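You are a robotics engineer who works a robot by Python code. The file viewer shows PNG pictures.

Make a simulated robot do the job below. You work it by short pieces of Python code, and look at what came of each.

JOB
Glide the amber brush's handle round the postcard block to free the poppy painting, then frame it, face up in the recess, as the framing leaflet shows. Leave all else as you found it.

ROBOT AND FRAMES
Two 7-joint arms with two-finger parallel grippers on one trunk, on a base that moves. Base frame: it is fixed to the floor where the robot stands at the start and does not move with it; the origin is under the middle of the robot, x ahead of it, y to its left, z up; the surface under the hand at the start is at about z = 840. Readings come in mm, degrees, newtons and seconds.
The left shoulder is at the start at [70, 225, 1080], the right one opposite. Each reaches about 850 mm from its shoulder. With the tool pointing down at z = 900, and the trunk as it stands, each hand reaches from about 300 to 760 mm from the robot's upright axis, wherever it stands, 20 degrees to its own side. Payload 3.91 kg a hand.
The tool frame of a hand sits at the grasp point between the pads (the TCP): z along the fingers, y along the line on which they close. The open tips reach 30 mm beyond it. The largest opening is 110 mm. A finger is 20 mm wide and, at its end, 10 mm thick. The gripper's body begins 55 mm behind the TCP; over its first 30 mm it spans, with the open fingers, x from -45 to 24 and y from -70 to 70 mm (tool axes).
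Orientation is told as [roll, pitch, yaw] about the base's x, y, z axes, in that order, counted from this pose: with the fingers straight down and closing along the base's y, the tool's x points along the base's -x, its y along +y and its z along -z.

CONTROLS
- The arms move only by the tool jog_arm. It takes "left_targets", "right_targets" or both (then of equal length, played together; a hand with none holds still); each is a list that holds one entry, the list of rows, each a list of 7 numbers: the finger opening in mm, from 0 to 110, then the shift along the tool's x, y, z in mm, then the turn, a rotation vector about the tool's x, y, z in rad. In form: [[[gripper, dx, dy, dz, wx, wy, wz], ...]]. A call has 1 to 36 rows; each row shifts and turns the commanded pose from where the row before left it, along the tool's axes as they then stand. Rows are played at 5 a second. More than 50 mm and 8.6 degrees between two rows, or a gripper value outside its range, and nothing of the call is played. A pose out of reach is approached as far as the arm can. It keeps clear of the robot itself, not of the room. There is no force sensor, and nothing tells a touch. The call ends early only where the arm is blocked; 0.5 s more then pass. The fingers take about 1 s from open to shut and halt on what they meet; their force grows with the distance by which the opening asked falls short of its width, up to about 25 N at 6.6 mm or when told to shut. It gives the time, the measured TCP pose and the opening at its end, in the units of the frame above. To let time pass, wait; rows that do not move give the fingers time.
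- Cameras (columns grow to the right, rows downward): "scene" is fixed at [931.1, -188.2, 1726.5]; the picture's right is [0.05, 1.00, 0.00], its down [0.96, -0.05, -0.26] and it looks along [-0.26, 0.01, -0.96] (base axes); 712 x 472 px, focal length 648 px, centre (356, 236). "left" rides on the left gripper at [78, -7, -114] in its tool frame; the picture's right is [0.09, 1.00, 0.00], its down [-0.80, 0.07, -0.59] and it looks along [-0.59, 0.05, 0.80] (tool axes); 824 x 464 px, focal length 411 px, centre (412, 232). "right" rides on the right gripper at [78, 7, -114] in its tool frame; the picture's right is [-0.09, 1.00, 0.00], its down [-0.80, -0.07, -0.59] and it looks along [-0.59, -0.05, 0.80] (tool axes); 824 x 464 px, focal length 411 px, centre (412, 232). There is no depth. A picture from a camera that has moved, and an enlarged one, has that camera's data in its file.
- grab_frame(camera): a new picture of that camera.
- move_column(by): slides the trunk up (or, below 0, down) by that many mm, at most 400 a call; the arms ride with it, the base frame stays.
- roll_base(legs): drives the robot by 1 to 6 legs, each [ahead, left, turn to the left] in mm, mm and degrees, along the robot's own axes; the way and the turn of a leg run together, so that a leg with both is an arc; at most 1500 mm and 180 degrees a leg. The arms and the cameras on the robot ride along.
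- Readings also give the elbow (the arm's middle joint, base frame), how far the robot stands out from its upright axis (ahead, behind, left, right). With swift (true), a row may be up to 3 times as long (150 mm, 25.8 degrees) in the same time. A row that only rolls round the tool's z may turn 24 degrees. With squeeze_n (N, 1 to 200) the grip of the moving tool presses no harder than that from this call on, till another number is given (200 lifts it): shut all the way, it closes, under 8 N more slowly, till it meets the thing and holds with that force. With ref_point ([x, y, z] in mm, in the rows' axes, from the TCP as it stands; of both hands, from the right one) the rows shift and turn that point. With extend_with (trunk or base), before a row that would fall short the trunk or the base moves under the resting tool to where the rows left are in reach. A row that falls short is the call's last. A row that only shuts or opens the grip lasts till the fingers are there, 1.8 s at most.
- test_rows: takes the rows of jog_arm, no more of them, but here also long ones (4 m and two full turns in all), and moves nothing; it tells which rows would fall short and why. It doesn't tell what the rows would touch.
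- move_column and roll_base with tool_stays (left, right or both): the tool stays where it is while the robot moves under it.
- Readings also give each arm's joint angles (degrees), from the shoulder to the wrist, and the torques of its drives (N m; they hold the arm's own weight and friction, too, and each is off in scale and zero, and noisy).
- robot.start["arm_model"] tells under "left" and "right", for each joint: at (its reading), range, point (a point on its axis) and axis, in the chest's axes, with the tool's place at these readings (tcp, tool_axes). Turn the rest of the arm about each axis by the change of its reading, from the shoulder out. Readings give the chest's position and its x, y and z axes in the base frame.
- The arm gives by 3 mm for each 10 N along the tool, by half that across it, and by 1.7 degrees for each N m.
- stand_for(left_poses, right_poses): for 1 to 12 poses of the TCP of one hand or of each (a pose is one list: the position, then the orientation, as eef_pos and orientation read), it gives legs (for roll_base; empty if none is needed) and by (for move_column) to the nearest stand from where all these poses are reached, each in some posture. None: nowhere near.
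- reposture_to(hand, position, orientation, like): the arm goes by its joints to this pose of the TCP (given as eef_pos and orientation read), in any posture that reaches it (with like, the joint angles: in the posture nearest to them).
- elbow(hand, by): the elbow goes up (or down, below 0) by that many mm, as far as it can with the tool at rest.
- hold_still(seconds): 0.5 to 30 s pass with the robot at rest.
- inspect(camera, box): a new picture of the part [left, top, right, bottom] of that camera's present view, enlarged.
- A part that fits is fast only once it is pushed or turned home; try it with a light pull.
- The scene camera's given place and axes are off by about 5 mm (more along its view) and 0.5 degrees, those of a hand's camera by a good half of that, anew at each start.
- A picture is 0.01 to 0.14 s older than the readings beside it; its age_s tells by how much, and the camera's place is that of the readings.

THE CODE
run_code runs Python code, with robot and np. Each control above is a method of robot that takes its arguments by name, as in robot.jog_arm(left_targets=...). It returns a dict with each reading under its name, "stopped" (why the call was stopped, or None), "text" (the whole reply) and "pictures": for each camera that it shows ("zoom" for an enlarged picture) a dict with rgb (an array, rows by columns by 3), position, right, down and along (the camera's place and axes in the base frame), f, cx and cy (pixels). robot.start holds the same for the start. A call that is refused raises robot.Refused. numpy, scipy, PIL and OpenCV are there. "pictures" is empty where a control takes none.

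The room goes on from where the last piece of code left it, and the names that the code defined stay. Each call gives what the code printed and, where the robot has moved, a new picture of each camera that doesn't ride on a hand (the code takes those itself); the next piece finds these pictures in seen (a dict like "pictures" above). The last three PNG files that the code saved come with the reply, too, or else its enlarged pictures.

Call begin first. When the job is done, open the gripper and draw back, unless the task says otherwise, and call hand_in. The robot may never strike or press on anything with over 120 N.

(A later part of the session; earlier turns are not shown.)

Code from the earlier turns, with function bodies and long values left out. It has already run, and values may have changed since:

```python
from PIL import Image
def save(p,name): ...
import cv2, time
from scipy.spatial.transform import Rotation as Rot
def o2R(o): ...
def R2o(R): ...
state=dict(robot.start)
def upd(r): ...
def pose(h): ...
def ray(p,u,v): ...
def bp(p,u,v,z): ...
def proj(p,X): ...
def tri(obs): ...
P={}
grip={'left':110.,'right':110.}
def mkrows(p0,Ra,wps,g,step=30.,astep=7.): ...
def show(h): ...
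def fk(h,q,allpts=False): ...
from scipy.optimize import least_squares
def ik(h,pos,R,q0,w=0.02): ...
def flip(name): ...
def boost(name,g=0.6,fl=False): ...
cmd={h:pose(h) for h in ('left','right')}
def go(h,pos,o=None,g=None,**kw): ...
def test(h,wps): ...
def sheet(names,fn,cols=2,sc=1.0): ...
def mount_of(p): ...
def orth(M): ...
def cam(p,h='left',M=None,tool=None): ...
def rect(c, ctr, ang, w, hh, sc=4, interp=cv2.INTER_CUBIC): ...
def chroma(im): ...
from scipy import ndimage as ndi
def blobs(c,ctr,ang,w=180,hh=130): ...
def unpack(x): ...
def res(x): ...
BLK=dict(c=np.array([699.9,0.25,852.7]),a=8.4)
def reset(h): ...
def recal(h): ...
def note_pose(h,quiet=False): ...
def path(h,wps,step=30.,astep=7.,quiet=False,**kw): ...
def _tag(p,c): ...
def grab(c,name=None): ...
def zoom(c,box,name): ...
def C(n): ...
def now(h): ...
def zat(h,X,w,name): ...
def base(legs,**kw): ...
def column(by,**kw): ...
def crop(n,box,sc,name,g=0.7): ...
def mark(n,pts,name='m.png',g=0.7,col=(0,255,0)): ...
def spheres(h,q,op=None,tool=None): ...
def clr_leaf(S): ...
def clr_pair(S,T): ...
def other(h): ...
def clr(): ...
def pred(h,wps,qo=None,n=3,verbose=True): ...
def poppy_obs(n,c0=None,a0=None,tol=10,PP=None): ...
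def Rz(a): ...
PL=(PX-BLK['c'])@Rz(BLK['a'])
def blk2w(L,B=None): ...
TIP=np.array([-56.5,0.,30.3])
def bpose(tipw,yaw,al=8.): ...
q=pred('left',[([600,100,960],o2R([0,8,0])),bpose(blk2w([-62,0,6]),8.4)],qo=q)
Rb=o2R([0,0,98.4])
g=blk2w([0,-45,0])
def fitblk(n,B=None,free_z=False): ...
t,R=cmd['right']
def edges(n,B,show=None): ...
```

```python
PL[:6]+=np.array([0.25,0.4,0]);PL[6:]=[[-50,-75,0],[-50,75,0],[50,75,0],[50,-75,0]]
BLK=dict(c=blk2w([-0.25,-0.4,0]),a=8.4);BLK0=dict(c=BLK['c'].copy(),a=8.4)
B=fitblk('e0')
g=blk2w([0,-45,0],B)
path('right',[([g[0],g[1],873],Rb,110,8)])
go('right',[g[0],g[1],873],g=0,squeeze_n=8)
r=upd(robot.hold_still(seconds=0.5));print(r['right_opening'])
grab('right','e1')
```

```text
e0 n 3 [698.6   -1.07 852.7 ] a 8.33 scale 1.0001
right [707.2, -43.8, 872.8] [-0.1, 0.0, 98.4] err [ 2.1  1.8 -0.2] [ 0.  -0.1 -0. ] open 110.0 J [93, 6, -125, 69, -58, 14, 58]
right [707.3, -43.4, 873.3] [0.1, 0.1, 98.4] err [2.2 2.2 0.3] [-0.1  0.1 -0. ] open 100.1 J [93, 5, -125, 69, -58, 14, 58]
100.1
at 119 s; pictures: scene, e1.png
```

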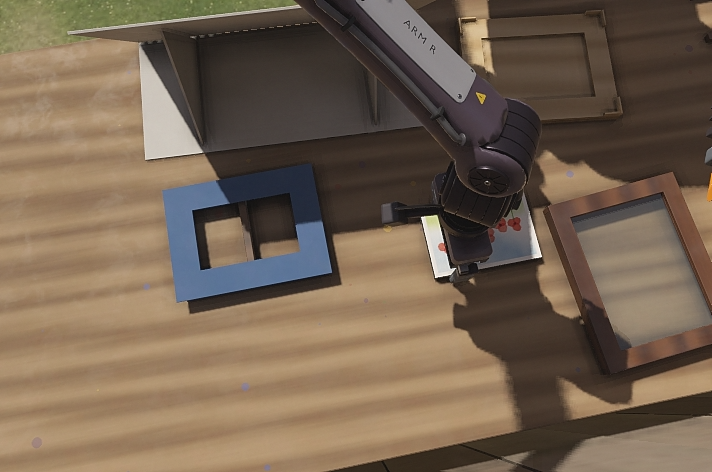

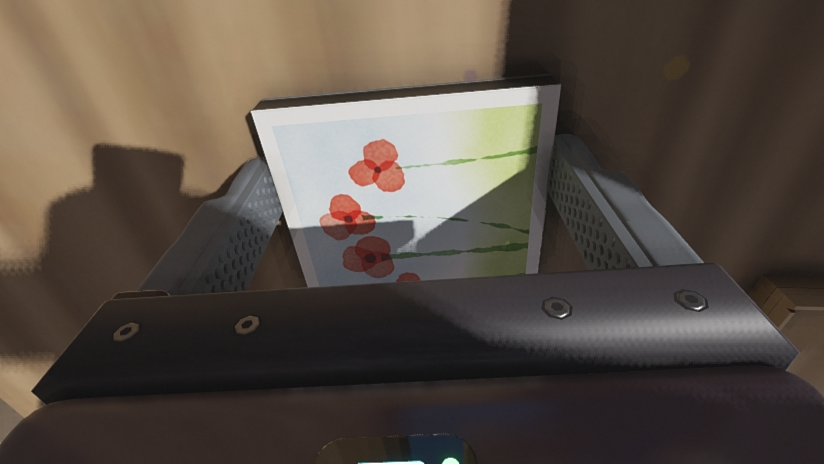

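```python
p0=cmd['right'][0].copy()
go('right',p0+Rz(8.4)@[0,-15,0],step=4)
grab('right','e2');fitblk('e1');B=dict(BLK);B['c']=BLK['c']+Rz(8.4)@[0,-15,0];fitblk('e2',B)
```

```text
right [708.6, -57.3, 874.1] [0.1, 0.0, 98.4] err [1.3 3.1 1.1] [-0.   0.1 -0. ] open 100.1 J [94, 7, -128, 70, -56, 16, 59]
e1 n 3 [697.93  -1.95 852.7 ] a 8.40 scale 0.9906
e2 n 3 [700.25 -16.46 852.7 ] a 8.32 scale 0.9925
at 120 s; pictures: scene, e2.png
```

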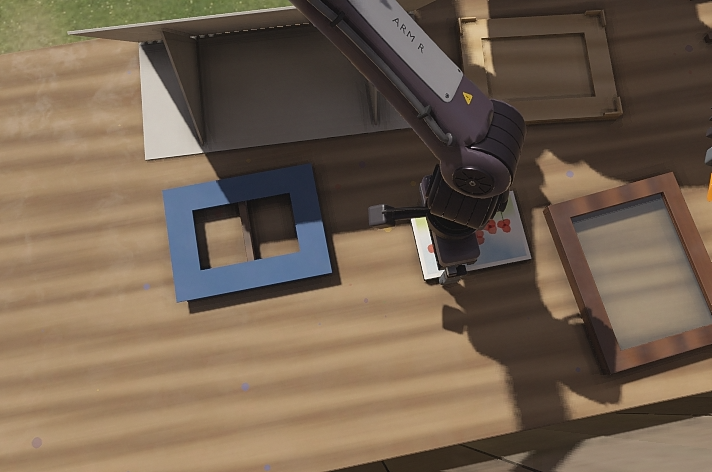

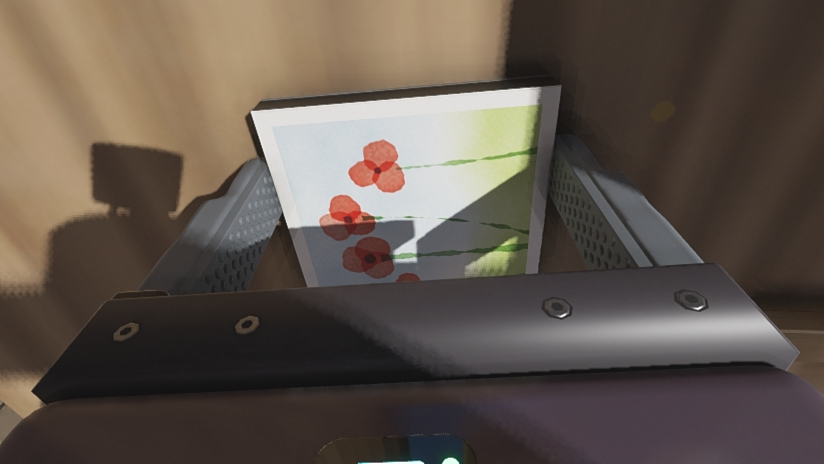

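```python
go('right',p0+[62,-55,0],step=6)
pp=cmd['right'][0].copy()
go('right',pp,g=110)
go('right',pp+[0,0,40],step=10)
go('right',pp+[-5,25,110]);recal('right')
grab('right','e3')
BLK['c']=BLK['c']+[62,-55,0];B=fitblk('e3');print(edges('e3',B));BLK=B
```

```text
right [768.9, -98.3, 871.9] [-0.3, -0.1, 98.4] err [ 1.8  2.3 -1.1] [ 0.1 -0.3 -0. ] open 100.1 J [90, 5, -127, 52, -58, 21, 45]
right [768.5, -97.8, 872.3] [-0.2, 0.0, 98.4] err [ 1.4  2.8 -0.7] [ 0.  -0.2  0. ] open 109.9 J [90, 5, -127, 52, -59, 21, 45]
right [768.6, -98.8, 912.9] [-0.2, -0.1, 98.4] err [ 1.5  1.8 -0.1] [ 0.1 -0.2 -0. ] open 109.9 J [94, 7, -125, 57, -62, 22, 45]
right [763.6, -74.1, 984.7] [-0.3, 0.0, 98.4] err [1.5 1.5 1.7] [ 0.  -0.3  0. ] open 109.9 J [102, 7, -120, 61, -69, 23, 47]
recal right [ 1.39  1.8   0.14  0.02 -0.11 -0.  ] 9
e3 n 4 [762.68 -53.94 852.7 ] a 8.24 scale 0.9996
{'L': np.float64(74.75), 'F': np.float64(50.25)}
at 126 s; pictures: scene, e3.png
```

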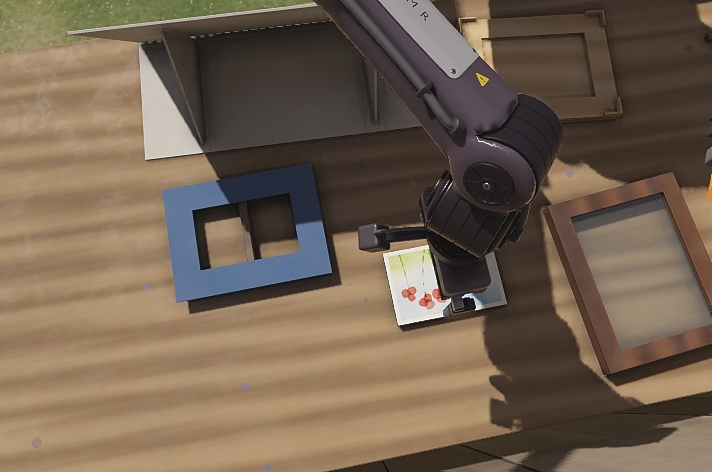

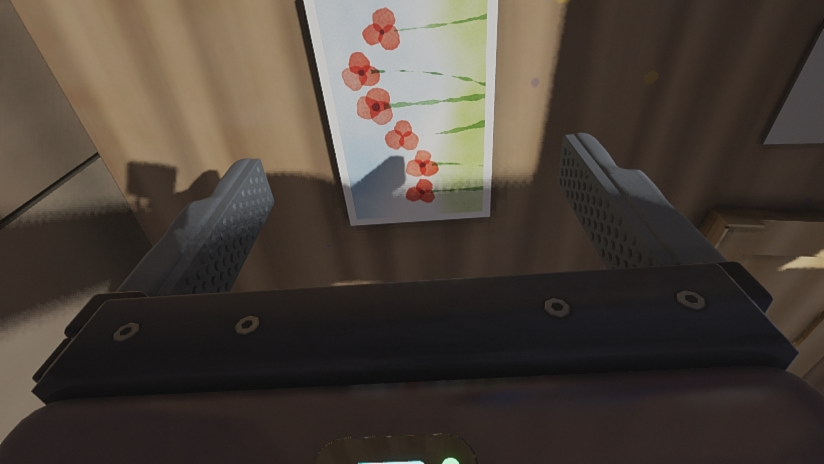

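```python
def loop_poses(d=7,al=9,dz=0.3,B=None):
    B=BLK if B is None else B
    a,b=50-d,75-d;L=[(-a,0,0),(-a,-b,0),(-a,0,0),(-a,b,0),(-a,b,-45),(-a,b,-90),(a,b,-90),(a,b,-135),(a,b,-180),(a,0,-180),(a,-b,-180),(a,-b,-225),(a,-b,-270),(-a,-b,-270),(-a,-b,-315)]
    return [bpose(blk2w([x,y,dz],B),B['a']+w,al) for x,y,w in L]
def with_chest(c,hd,fn):
    sv=state['chest position'],state['chest axes']
    state['chest position']=c;state['chest axes']=Rz(hd).T.tolist()
    try: return fn()
    finally: state['chest position'],state['chest axes']=sv
def evalloop():
    q=np.array([100,10,-115,80,-70,20,150.]);out=[]
    for p,R in loop_poses():
        q,e=ik('left',p,R,q);out.append((round(e,1),int(q[3]),int(q[6]),clr_leaf(spheres('left',q,8))[0]))
    print(out)
for c,hd in [([230,-60,1230],0),([230,-150,1230],0),([240,-200,1240],0),([230,-100,1240],-10)]:
    print(c,hd);with_chest(c,hd,evalloop)
```

```text
[230, -60, 1230] 0
[(np.float64(0.0), 82, 171, 114), (np.float64(0.0), 67, 171, 117), (np.float64(0.0), 82, 171, 114), (np.float64(0.0), 93, 170, 114), (np.float64(0.0), 93, 125, 145), (np.float64(0.0), 92, 81, 152), (np.float64(0.0), 69, 68, 217), (np.float64(0.0), 67, 30, 212), (np.float64(0.0), 67, -5, 207), (np.float64(0.0), 54, -3, 172), (np.float64(1.3), 30, -10, 106), (np.float64(1.1), 33, -46, 110), (np.float64(0.0), 41, -83, 125), (np.float64(0.0), 68, -75, 135), (np.float64(0.0), 75, -107, 122)]
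[230, -150, 1230] 0
[(np.float64(0.0), 93, 168, 114), (np.float64(0.0), 84, 171, 117), (np.float64(0.0), 93, 168, 114), (np.float64(0.0), 100, 163, 114), (np.float64(0.0), 100, 118, 145), (np.float64(0.0), 98, 74, 153), (np.float64(0.0), 75, 63, 172), (np.float64(0.0), 74, 25, 170), (np.float64(0.0), 72, -15, 168), (np.float64(0.0), 65, -12, 147), (np.float64(0.0), 53, -9, 118), (np.float64(0.0), 55, -45, 121), (np.float64(0.0), 61, -84, 128), (np.float64(0.0), 83, -77, 140), (np.float64(0.0), 88, -115, 126)]
[240, -200, 1240] 0
[(np.float64(0.0), 99, 165, 114), (np.float64(0.0), 91, 170, 117), (np.float64(0.0), 99, 165, 114), (np.float64(0.0), 103, 158, 114), (np.float64(0.0), 102, 112, 149), (np.float64(0.0), 100, 68, 158), (np.float64(0.0), 78, 59, 153), (np.float64(0.0), 76, 19, 151), (np.float64(0.0), 75, -21, 150), (np.float64(0.0), 70, -16, 137), (np.float64(0.0), 61, -13, 118), (np.float64(0.0), 64, -47, 122), (np.float64(0.0), 69, -88, 126), (np.float64(0.0), 90, -81, 144), (np.float64(0.0), 95, -121, 130)]
[230, -100, 1240] -10
[(np.float64(0.0), 95, 171, 114), (np.float64(1.5), 83, 171, 118), (np.float64(0.0), 95, 171, 114), (np.float64(0.0), 103, 167, 114), (np.float64(0.0), 103, 122, 163), (np.float64(0.0), 101, 75, 174), (np.float64(0.0), 79, 61, 188), (np.float64(0.0), 77, 17, 187), (np.float64(0.0), 77, -23, 186), (np.float64(0.0), 68, -20, 169), (np.float64(0.0), 55, -19, 140), (np.float64(0.0), 58, -54, 143), (np.float64(0.0), 65, -87, 149), (np.float64(0.0), 85, -78, 148), (np.float64(0.0), 91, -114, 132)]
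at 126 s; pictures: none, as the robot has not moved
```

```python
wp=[([720,-100,1100],o2R([0,0,140])),([620,-60,1150],o2R([0,-45,165]))]
pred('right',wp);test('right',wp)
```

```text
[ 720. -100. 1100.] [  0.   0. 140.] err 0.0 [120, 15, -122, 80, -72, 32, 11] leaf (169, 25) pair (227, (16, 17))
[ 620.  -60. 1150.] [  0. -45. 165.] err 0.0 [128, -1, -147, 74, -59, 96, -15] leaf (92, 32) pair (199, (28, 21))
every row is in reach
at 126 s; pictures: scene
```

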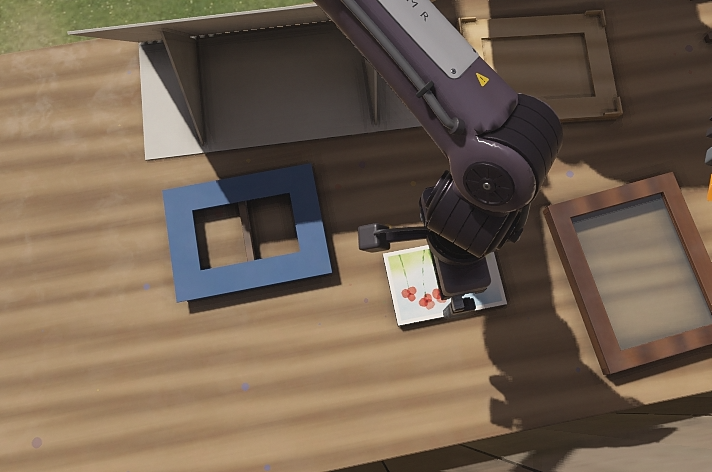

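```python
path('right',[wp[0],([620,-40,1190],o2R([0,-50,170]))]);clr()
grab('right','f0');flip('f0')
```

```text
right [645.6, -55.4, 1166.4] [3.1, -36.2, 159.9] err [ 25.6 -15.4 -23.6] [ -5.8 -12.7  -7.9] open 109.9 J [131, -2, -146, 72, -58, 91, -9]
clear: leaf L (295, 21) R (119, 32) pair (198, (18, 29))
at 129 s; pictures: scene, f0.png
```

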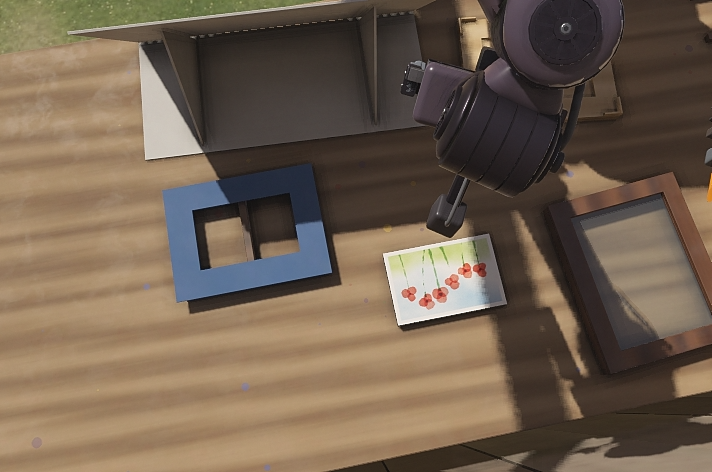

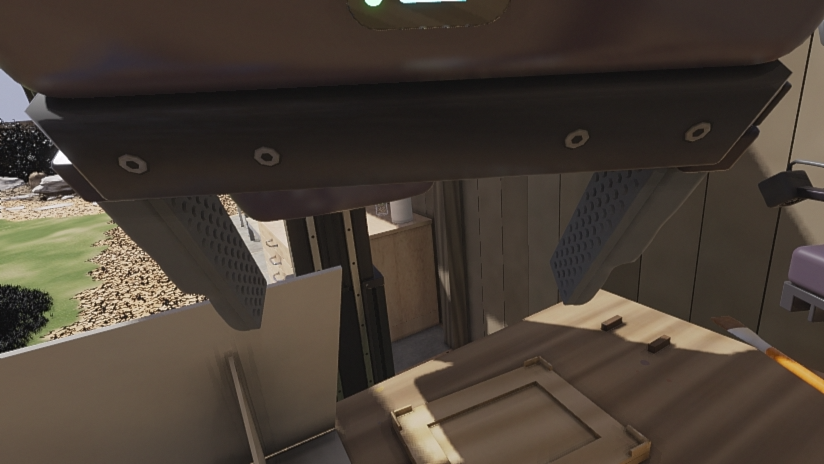

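```python
print(state['text'])
reset('right');P['f0']['cmd']=cmd['right']
c=C('f0')
for u,v in[(824-250,464-218),(824-420,464-194),(824-330,464-212)]:
    o,d=ray(c,u,v);print([ (o+d*(x-o[0])/d[0]).round() for x in(350,300,250,200)])
```

```text
time: 128.9
left_eef_pos: [647.6, 281.9, 989.2]
left_orientation: [0.1, 0.2, -20.2]
left_opening: 7.3
left_joint angles: [115.1, 50.3, -128.2, 102.4, -68.8, 11.3, 118.8]
left_joint torques: [15.41, -3.23, 7.52, -1.32, 0.02, -0.07, -0.13]
left_elbow: [427.8, 445.6, 1352.0]
right_eef_pos: [645.6, -55.4, 1166.4]
right_orientation: [3.1, -36.2, 159.9]
right_opening: 109.9
right_joint angles: [131.2, -1.8, -146.1, 72.0, -57.9, 91.3, -8.6]
right_joint torques: [16.63, 4.68, 2.54, -5.3, -0.14, 0.36, 0.13]
right_elbow: [470.0, -204.8, 1461.7]
right hand out of reach, approached as far as the arm can: row 13 (row 13: joint 3 at its end (1 is at the shoulder); short by 6.0 mm and 3.0 degrees)
right joints allow a turn about the tool's z of: [180.0, -180.0]
trunk travel left (down, up): [-772.0, 168.0]
robot x, y, heading: [166.8, 0.1, -0.1]
stands out: [651.0, 265.0, 528.0, 286.0]
chest position: [172.6, 1.3, 1276.4]
chest axes: [[1.0, -0.003, -0.0049], [0.003, 1.0, -0.0014], [0.0049, 0.0013, 1.0]]
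[array([ 350., -107., 1121.]), array([ 300., -108., 1110.]), array([ 250., -110., 1099.]), array([ 200., -111., 1088.])]
[array([ 350.,   69., 1114.]), array([ 300.,   90., 1103.]), array([ 250.,  110., 1091.]), array([ 200.,  131., 1079.])]
[array([ 350.,  -31., 1113.]), array([ 300.,  -23., 1101.]), array([ 250.,  -15., 1089.]), array([ 200.,   -7., 1077.])]
at 129 s; pictures: none, as the robot has not moved
```

```python
def path(h,wps,step=30.,astep=7.,quiet=False,**kw):
    p,R=cmd[h]
    rows,g=mkrows(p,R,wps,grip[h],step,astep)
    ok=True
    for i in range(0,len(rows),36):
        r=upd(robot.jog_arm(**{h+'_targets':[rows[i:i+36]]},**kw))
        odd=[l for l in r['text'].split('\n') if 'out of reach' in l or 'blocked' in l or 'short' in l]
        if r['stopped'] or odd:
            print('STOPPED',r['stopped'],odd);ok=False;break
    grip[h]=g
    if ok: cmd[h]=(np.array(wps[-1][0],float),wps[-1][1].copy())
    else: reset(h)
    note_pose(h,quiet and ok);r['ok']=ok
    return r
path('right',[([700,-120,1120],o2R([0,-10,120])),([700,-180,1080],o2R([0,-20,90]))]);clr()
t=state['time'];base([[50,-130,0]]);print(state['time']-t);clr()
column(-35,tool_stays='both');clr()
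```

```text
right [700.1, -179.6, 1079.1] [-0.1, -20.0, 90.0] err [ 0.1  0.4 -0.9] [ 0.  -0.1 -0. ] open 109.9 J [119, 43, -122, 94, -60, 33, 54]
clear: leaf L (295, 21) R (118, 35) pair (330, (0, 0))
base None [216.3, -131.4, -0.0] [700.1, 148.0, 990.6] [750.7, -312.5, 1077.6]
1.8000000000000114
clear: leaf L (224, 21) R (157, 35) pair (330, (0, 0))
col None [220.3, -130.4, 1240.6] [698.0, 150.5, 990.9] [749.8, -311.7, 1079.2]
clear: leaf L (220, 0) R (156, 35) pair (330, (0, 0))
at 135 s; pictures: scene
```

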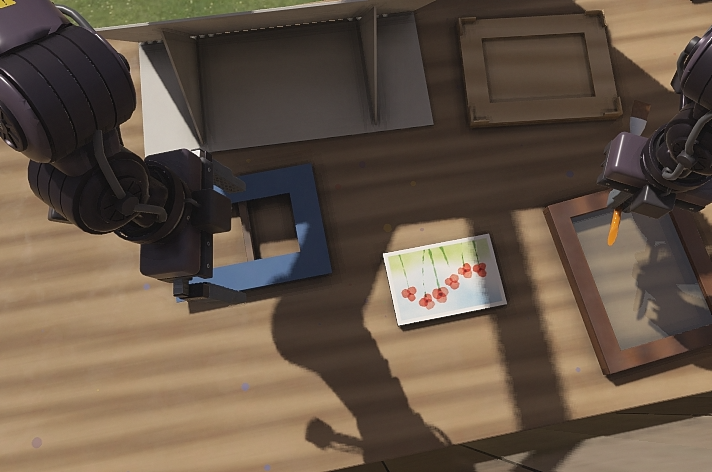

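```python
print(state['right_elbow'],state['left_elbow'])
wr=[([740,-220,980],o2R([0,-30,90])),([735,-200,915],o2R([0,-38,88]))]
q=pred('right',wr);test('right',wr)
wl=[([680,20,960],o2R([0,9,0])),bpose(blk2w([-62,0,8]),BLK['a'],9)]
pred('left',wl,qo=q);test('left',wl+loop_poses()[:9])
```

```text
[485.7, -548.3, 1357.7] [468.2, 317.9, 1332.6]
[ 740. -220.  980.] [ -0. -30.  90.] err 0.0 [105, 39, -117, 95, -45, 26, 63] leaf (123, 10) pair (287, (32, 24))
[ 735. -200.  915.] [ -0. -38.  88.] err 0.0 [94, 40, -117, 92, -33, 23, 61] leaf (70, 10) pair (285, (25, 24))
every row is in reach
[680.  20. 960.] [0. 9. 0.] err 0.0 [108, 31, -118, 97, -74, 21, 153] leaf (119, 26) pair (152, (24, 25))
[651. -70. 899.] [-0.  9.  8.] err 0.0 [96, 20, -113, 94, -70, 13, 172] leaf (94, 26) pair (57, (24, 33))
every row is in reach
at 135 s; pictures: scene
```

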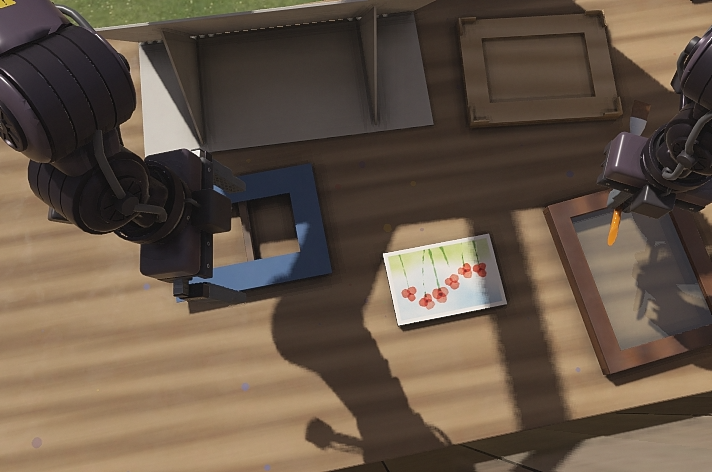

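```python
path('right',wr[:1]);clr()
r=upd(robot.elbow(hand='right',by=40));note_pose('right');clr()
path('right',wr[1:]);clr()
path('left',wl[:1]);path('left',wl[1:],step=15);clr()
recal('left');recal('right')
grab('right','g0');grab('left','g1')
zat('right',blk2w([-55,0,3]),130,'g2');boost('g2',0.7,True)
```

```text
right [739.6, -219.4, 980.6] [0.3, -29.9, 90.1] err [-0.4  0.6  0.6] [-0.1  0.3  0.2] open 109.9 J [104, 40, -116, 96, -46, 26, 62]
clear: leaf L (220, 0) R (123, 10) pair (287, (24, 32))
right [739.4, -219.8, 980.8] [0.3, -29.9, 90.1] err [-0.6  0.2  0.8] [-0.1  0.3  0.2] open 109.9 J [115, 35, -132, 97, -32, 30, 70]
clear: leaf L (220, 0) R (142, 11) pair (288, (24, 32))
right [735.4, -198.5, 914.8] [0.4, -37.6, 87.7] err [ 0.4  1.5 -0.2] [-0.4  0.3 -0.1] open 109.9 J [100, 38, -126, 95, -26, 24, 66]
clear: leaf L (218, 0) R (83, 10) pair (285, (24, 25))
left [680.2, 19.3, 957.6] [0.0, 8.8, 0.0] err [ 0.2 -0.7 -2.4] [ 0.  -0.2  0. ] open 7.3 J [108, 32, -117, 98, -74, 20, 154]
left [651.3, -70.7, 898.2] [0.2, 9.0, 8.4] err [ 0.5 -0.6 -1.3] [0.2 0.  0.1] open 7.3 J [98, 20, -114, 96, -69, 14, 174]
clear: leaf L (91, 26) R (78, 10) pair (56, (24, 33))
recal left [ 0.24 -0.42 -1.22  0.07 -0.06  0.04] 3
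recal right [-0.15  0.57  0.3  -0.15  0.21  0.11] 4
at 142 s; pictures: scene, g0.png, g1.png, g2.png
```

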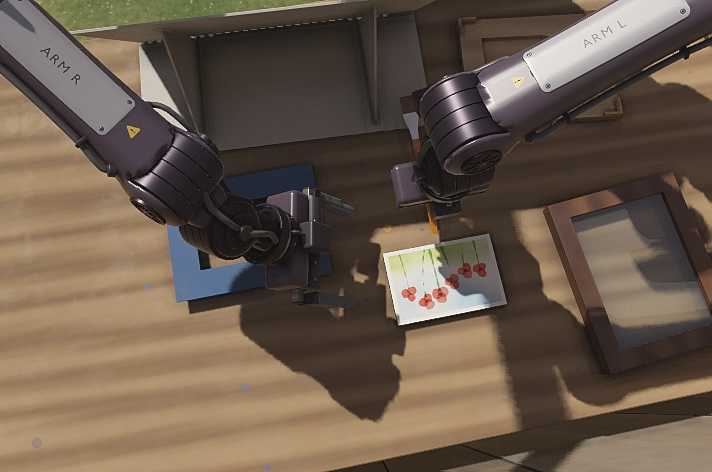

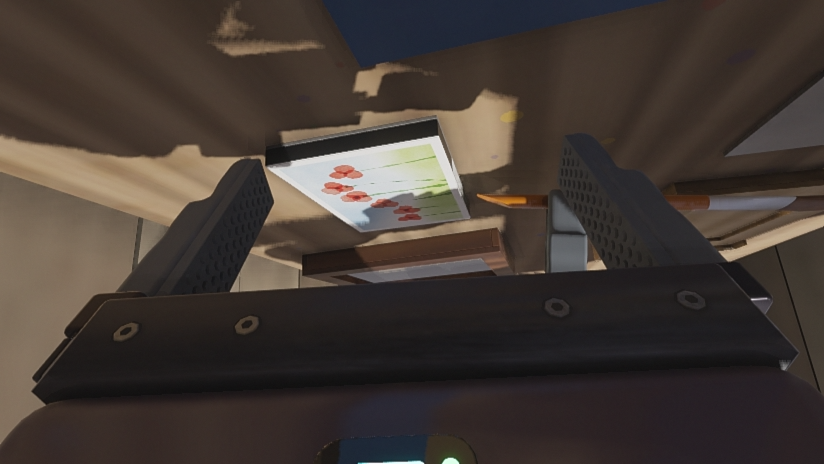

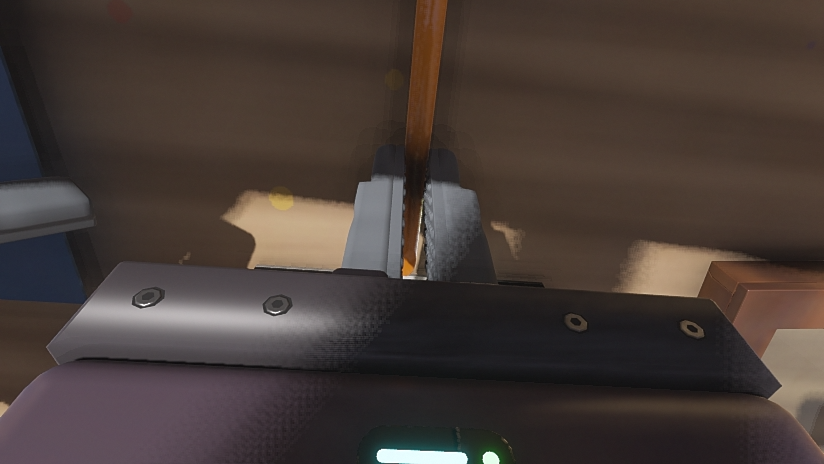

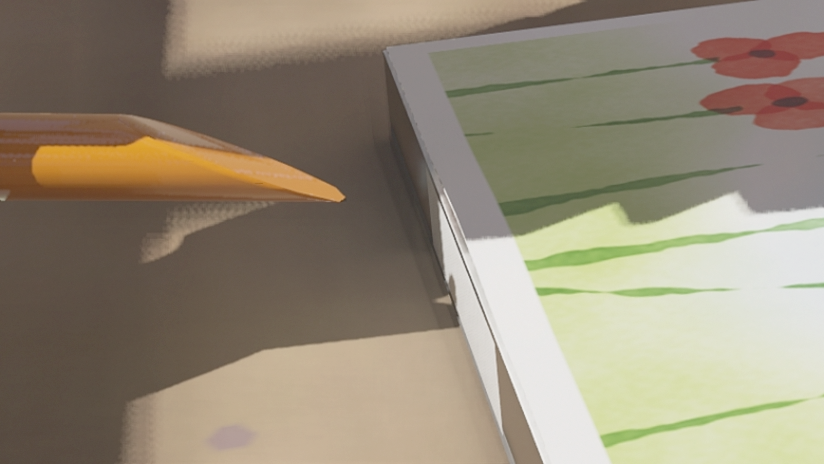

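```python
zoom('right',[255,105,505,245],'g3')
def markf(n,pts,name,g=0.7,sz=7,sc=1,c=None,fl=True):
    c=C(n) if c is None else c
    a=(255*(c['rgb']/255.)**g).astype(np.uint8)
    if fl:a=a[::-1,::-1]
    a=np.ascontiguousarray(a);H,W=a.shape[:2]
    if sc!=1:a=cv2.resize(a,None,fx=sc,fy=sc,interpolation=cv2.INTER_CUBIC)
    for X in pts:
        u,v=proj(c,X)
        if fl:u,v=W-u,H-v
        cv2.drawMarker(a,(int(round(u*sc-.5)),int(round(v*sc-.5))),(0,255,0),cv2.MARKER_CROSS,sz,1)
    Image.fromarray(a).save(name)
def tipw(): return cmd['left'][0]+cmd['left'][1]@TIP
markf('g3',list(blk2w(PL))+[tipw()],'g3.png',sc=2)
markf('g2',list(blk2w(PL))+[tipw()]+list(blk2w([[-50,y,0] for y in(-30,0,30)])),'g2.png',sc=2)
```

```text
at 142 s; pictures: g3.png, g2.png
```

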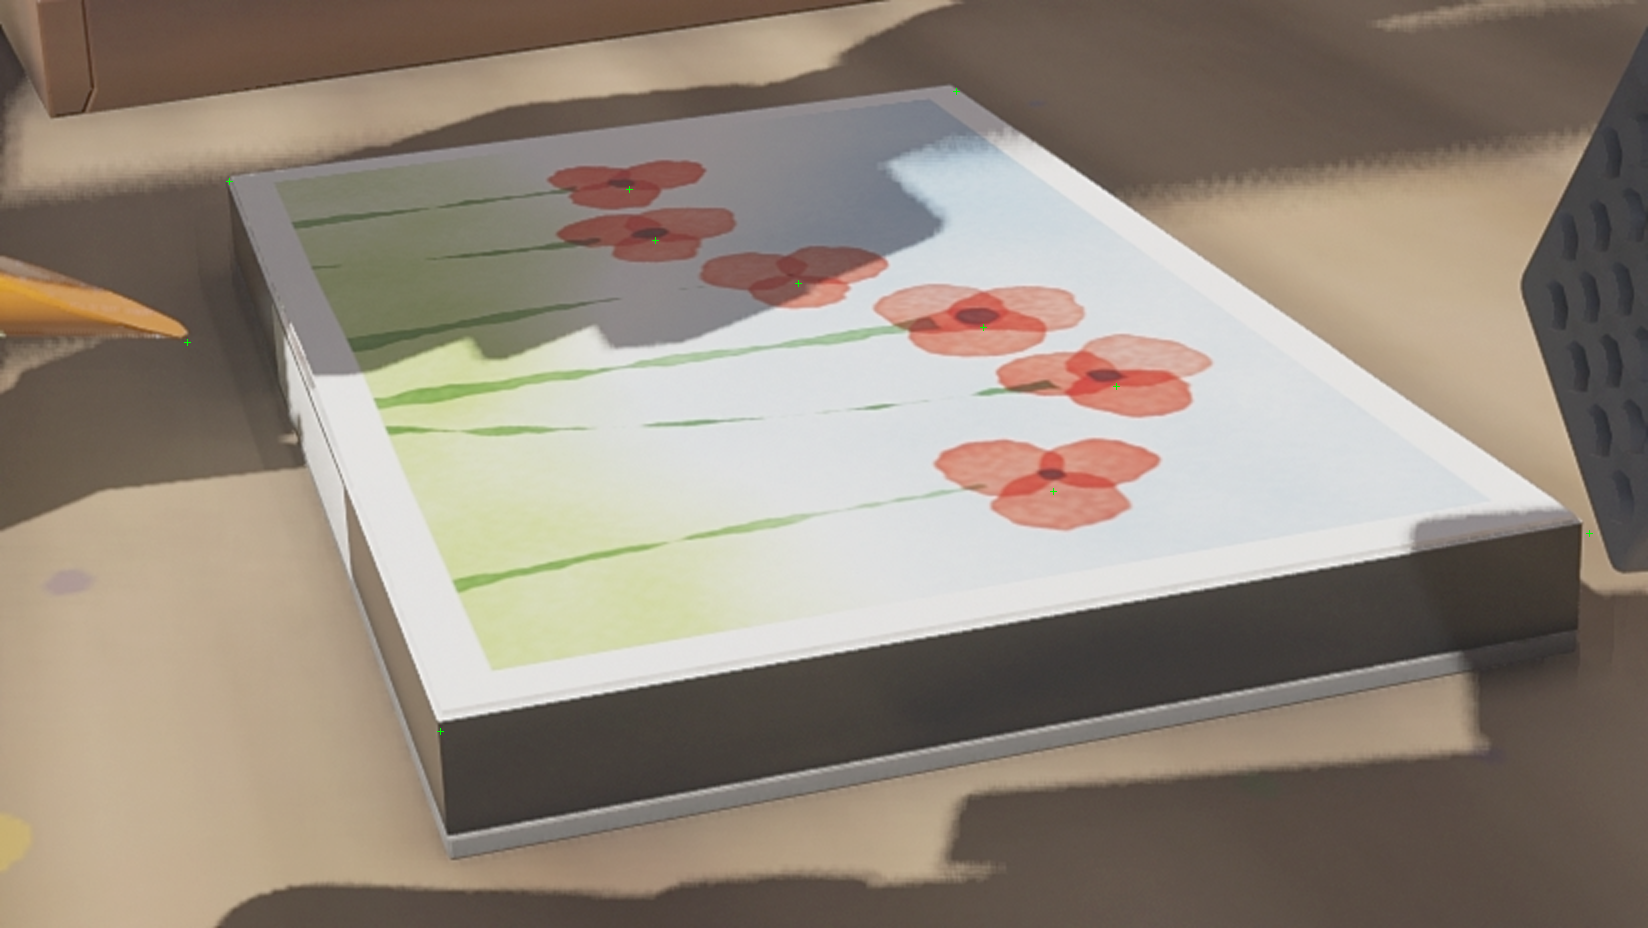

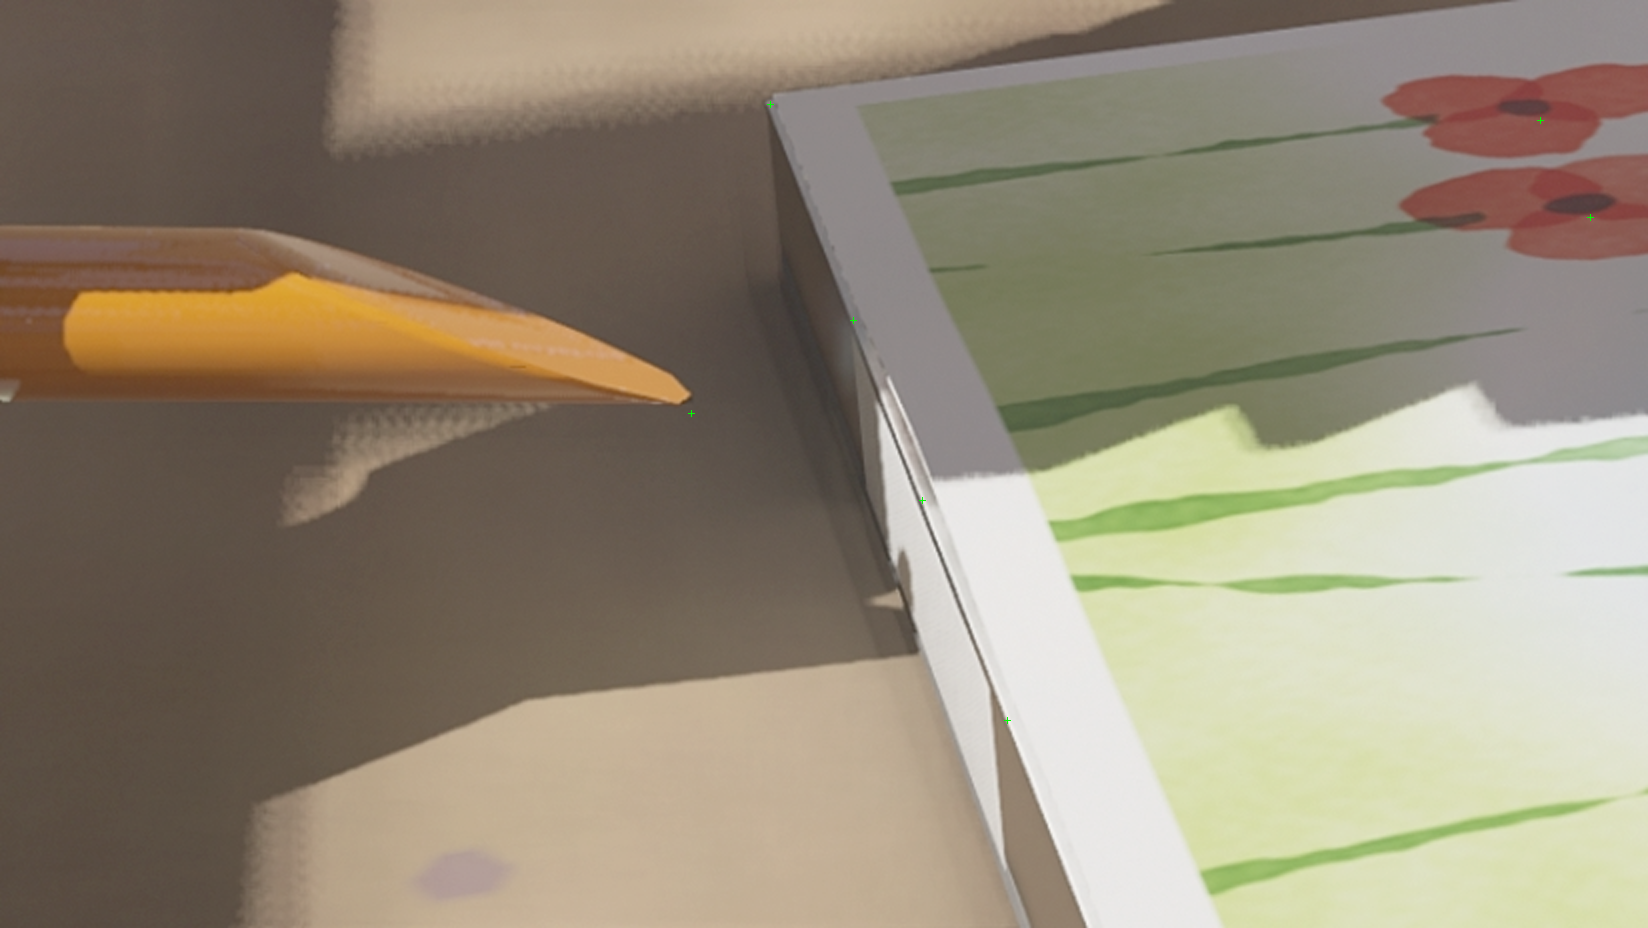

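```python
def unf(u,v,sc=2): return np.array([824-u/sc,464-v/sc])
def register(n,extra=[],B=None):
    B=BLK if B is None else B
    ob=poppy_obs(n,B['c'],B['a'],PP=blk2w(PL[:6],B))
    pts=[(blk2w(PL[j],B),uv,1.0) for _,j,uv in ob]+[(blk2w(L,B),uv,w) for L,uv,w in extra]
    t,R=P[n]['cmd'];h=P[n]['hand']
    tl=lambda x:(t+x[:3],Rot.from_rotvec(np.radians(x[3:])).as_matrix()@R)
    def f(x):
        c=cam(P[n],h,tool=tl(x))
        return np.r_[np.concatenate([(proj(c,X)-uv)/w for X,uv,w in pts]),x[:3]/1.0,x[3:]/0.2]
    s=least_squares(f,np.zeros(6));print(n,len(ob),s.x.round(2),s.fun[:-6].round(1))
    return tl(s.x)
TR=register('g3',[([-50,75,0],unf(231,177),1),([50,75,0],unf(953,85),1),([-50,-75,0],unf(440,714),2),([50,-75,0],unf(1581,517),2)])
c=cam(P['g3'],'right',tool=TR)
def onplane(c,uv,axis,val,B=None):
    B=BLK if B is None else B
    o,d=ray(c,*uv);ol=(o-B['c'])@Rz(B['a']);dl=d@Rz(B['a']);return ol+dl*(val-ol[axis])/dl[axis]
for nme,uv in dict(Ablack=unf(440,722),Abot=unf(452,859),Aboard=unf(450,836),Dblack=unf(1581,523),Dbot=unf(1577,648)).items(): print(nme,onplane(c,uv,1,-75).round(2))
c=cam(P['g2'],'right',tool=TR)
print('tip',onplane(c,unf(689,399),1,0).round(2),'model',((tipw()-BLK['c'])@Rz(BLK['a'])).round(2))
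for nme,uv in dict(gapRtop=unf(991,686),gapRbot=unf(1006,870),gapLtop=unf(855,340),mid=unf(920,502),arch=unf(930,470)).items(): print(nme,onplane(c,uv,0,-50).round(2),onplane(c,uv,2,-0.7).round(2))
```

```text
g3 4 [ 0.11 -1.6  -0.69  0.08  0.12 -0.04] [-0.6 -0.1 -0.7 -0.1 -0.4 -0.1  0.1 -0.2  1.4  0.6  0.1  0.2  0.3 -0.2
 -0.  -0.2]
Ablack [-49.95 -75.    -0.63]
Abot [-49.9  -75.   -12.73]
Aboard [-49.91 -75.   -10.67]
Dblack [ 50.01 -75.    -0.49]
Dbot [ 50.15 -75.   -12.4 ]
tip [-61.82   0.     6.57] model [-61.78  -0.37   6.84]
gapRtop [-50.   -24.55  -1.63] [-50.24 -26.68  -0.7 ]
gapRbot [-50.   -23.81 -12.  ] [-52.67 -47.34  -0.7 ]
gapLtop [-50.    29.91  -2.13] [-50.37  25.92  -0.7 ]
mid [-50.     1.26  -1.61] [-50.24  -1.04  -0.7 ]
arch [-50.    -5.39   2.73] [-49.07   3.44  -0.7 ]
at 142 s; pictures: none, as the robot has not moved
```

```python
TIP=TIP+cmd['left'][1].T@np.array([0,0,-0.27])
AL=9.
def tipgo(L,w=0,al=None,step=3,astep=4,quiet=True,B=None):
    B=BLK if B is None else B
    p,R=bpose(blk2w(L,B),B['a']+w,AL if al is None else al)
    return path('left',[(p,R)],step=step,astep=astep,quiet=quiet)
def look(L,name,w=100,pts=[]):
    zat('right',blk2w(L),w,name)
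    c=cam(P[name],'right',tool=TR) if TR is not None else C(name)
    markf(name,[tipw()]+[blk2w(x) for x in pts],name+'.png',c=c,g=0.8)
    return c
tipgo([-53,0,0.1],quiet=False)
c=look([-52,0,0],'h0',80,[[-50,0,-0.6]])
```

```text
left [659.0, -67.6, 892.5] [0.2, 9.0, 8.3] err [-0.7  1.3  0.7] [0.2 0.  0. ] open 7.3 J [97, 20, -114, 93, -69, 14, 172]
at 143 s; pictures: scene, h0.png
```

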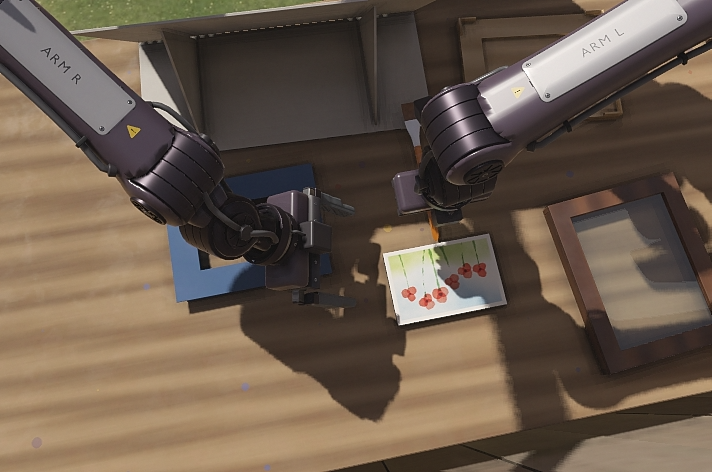

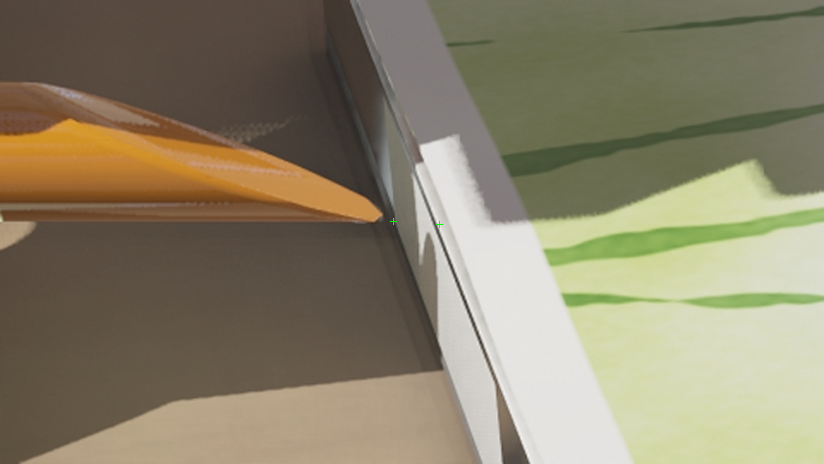

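```python
def scene_blk(name='sz',B=None,w=170):
    B=BLK if B is None else B
    zat('scene',B['c'],w,name)
    B2=dict(c=B['c']+SOFF,a=B['a'])
    return fitblk(name,B2)
SOFF=np.zeros(3)
Bs=scene_blk();SOFF=Bs['c']-BLK['c'];SA=Bs['a']-BLK['a'];print(SOFF,SA)
im,ok,X=rect(P['sz'],blk2w([-50,0,0],Bs),Bs['a'],80,50,sc=10)
im=np.ascontiguousarray(im);cv2.line(im,(400,0),(400,499),(0,255,0),1);cv2.line(im,(0,250),(799,250),(0,255,0),1)
Image.fromarray(im).save('t.png')
```

```text
sz n 4 [760.26 -58.04 852.7 ] a 8.29 scale 1.0107
[-2.41978502 -4.09840573  0.        ] 0.057257947484442795
at 143 s; pictures: sz.png, t.png
```

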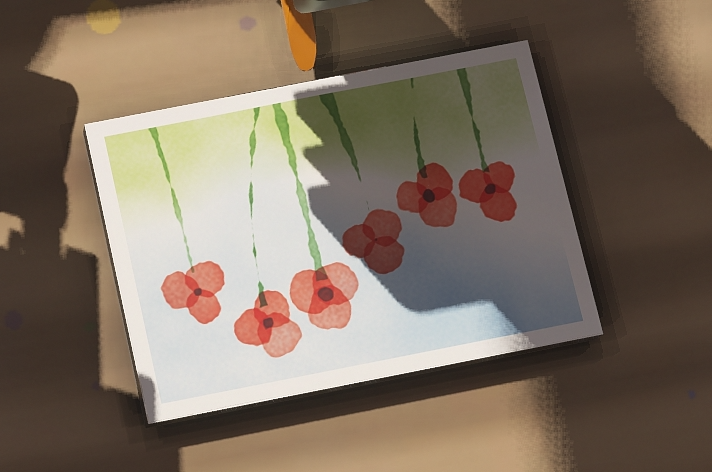

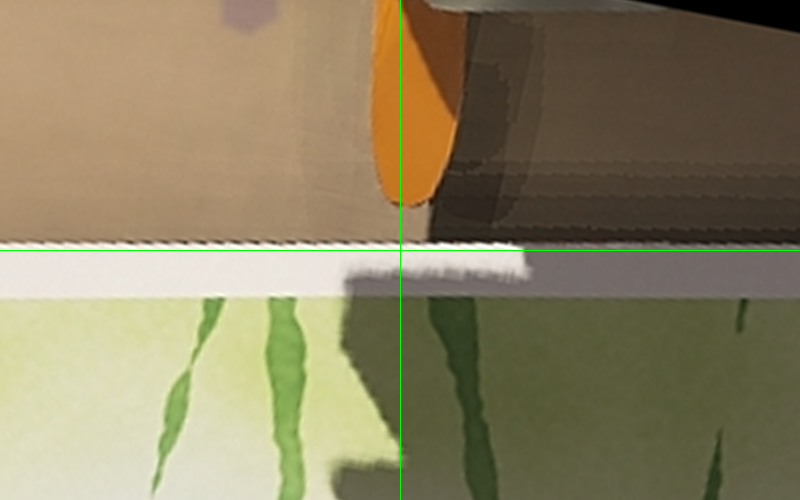

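```python
tipgo([-50,0,-0.1],step=1.5)
c=look([-50,0,0],'h1',80,[[-50,0,-0.6]])
tipgo([-47.5,0,-0.15],step=1)
c=look([-50,0,0],'h2',80,[[-50,0,-0.6]])
```

```text
at 145 s; pictures: scene, h1.png, h2.png
```

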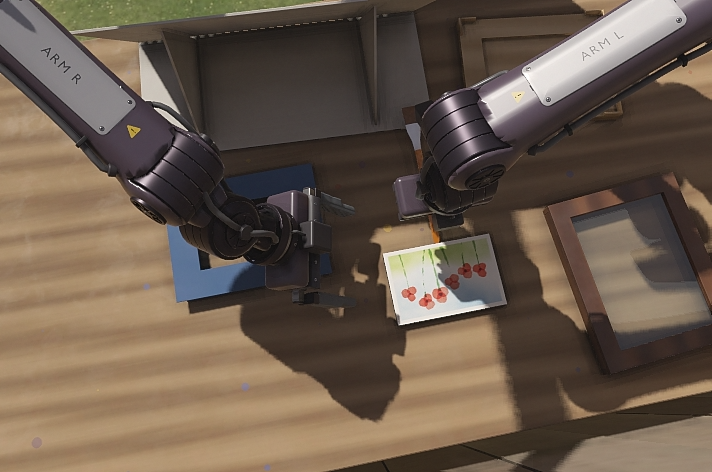

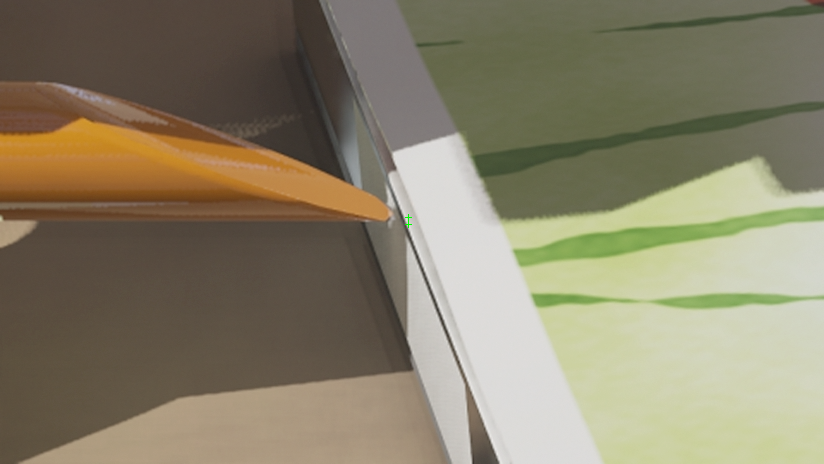

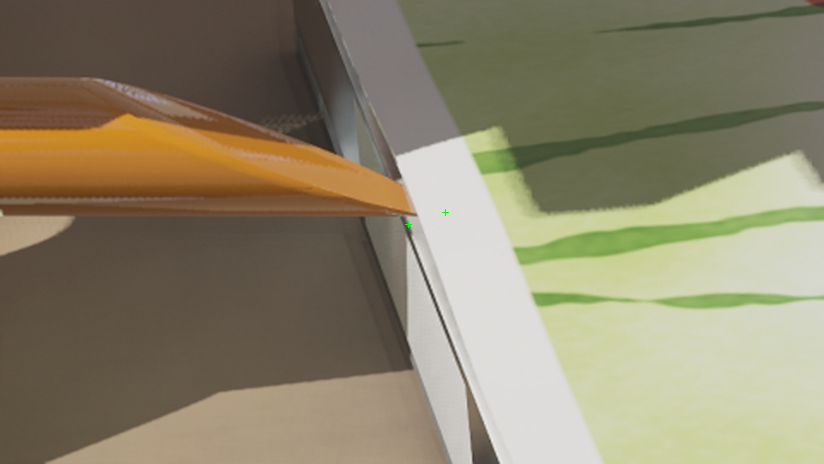

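```python
tipgo([-42.5,0,-0.5],step=1.2,quiet=False)
c=look([-50,0,0],'h3',130,[[-50,0,-0.6]])
Bs1=scene_blk();print(Bs1['c']-Bs['c'],Bs1['a']-Bs['a'])
```

```text
left [670.4, -67.6, 892.2] [0.2, 9.0, 8.3] err [ 0.3 -0.3  1. ] [0.2 0.  0. ] open 7.3 J [97, 19, -115, 91, -69, 15, 170]
sz n 5 [760.18 -58.23 852.7 ] a 8.11 scale 1.0112
[-0.0813427  -0.18739097  0.        ] -0.18677040347957963
at 146 s; pictures: scene, h3.png, sz.png
```

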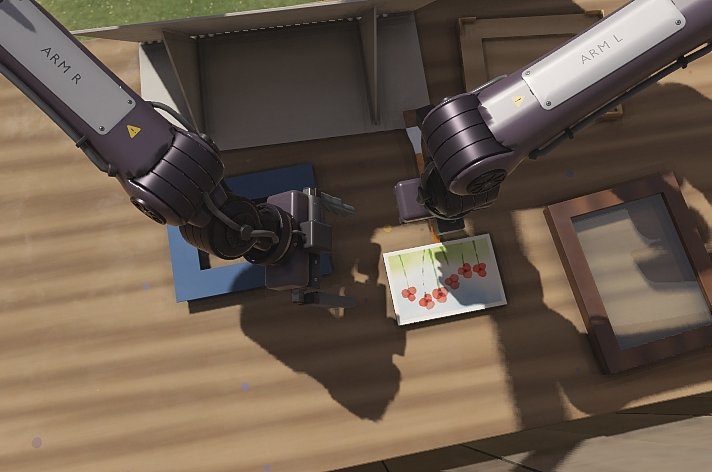

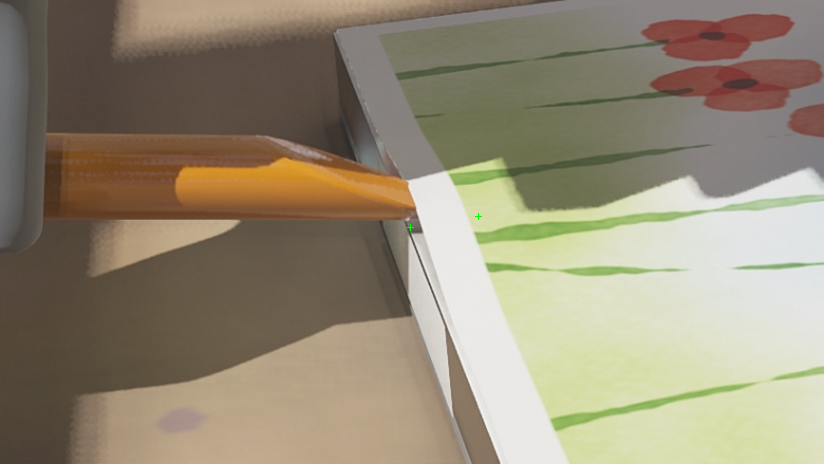

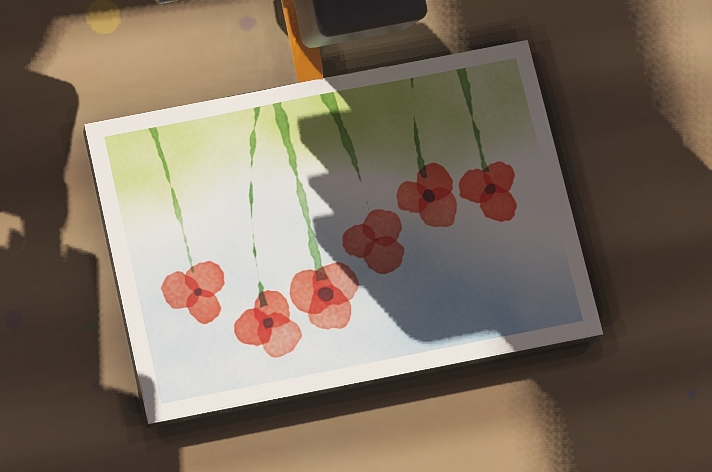

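```python
tipgo([-42.5,18,-0.5],step=3)
c=look([-50,20,0],'h4',130)
tipgo([-42.5,32,-0.5],step=2,quiet=False)
c=look([-50,20,0],'h5',130)
Bs1=scene_blk();print(Bs1['c']-Bs['c'],Bs1['a']-Bs['a'])
```

```text
left [665.4, -34.7, 891.5] [0.1, 8.9, 8.3] err [-0.1  1.   0.3] [ 0.1 -0.1  0. ] open 7.3 J [98, 24, -115, 95, -69, 14, 168]
sz n 4 [760.29 -57.94 852.7 ] a 8.23 scale 1.0111
[0.02777403 0.09834648 0.        ] -0.05973927568501303
at 149 s; pictures: scene, h4.png, h5.png, sz.png
```

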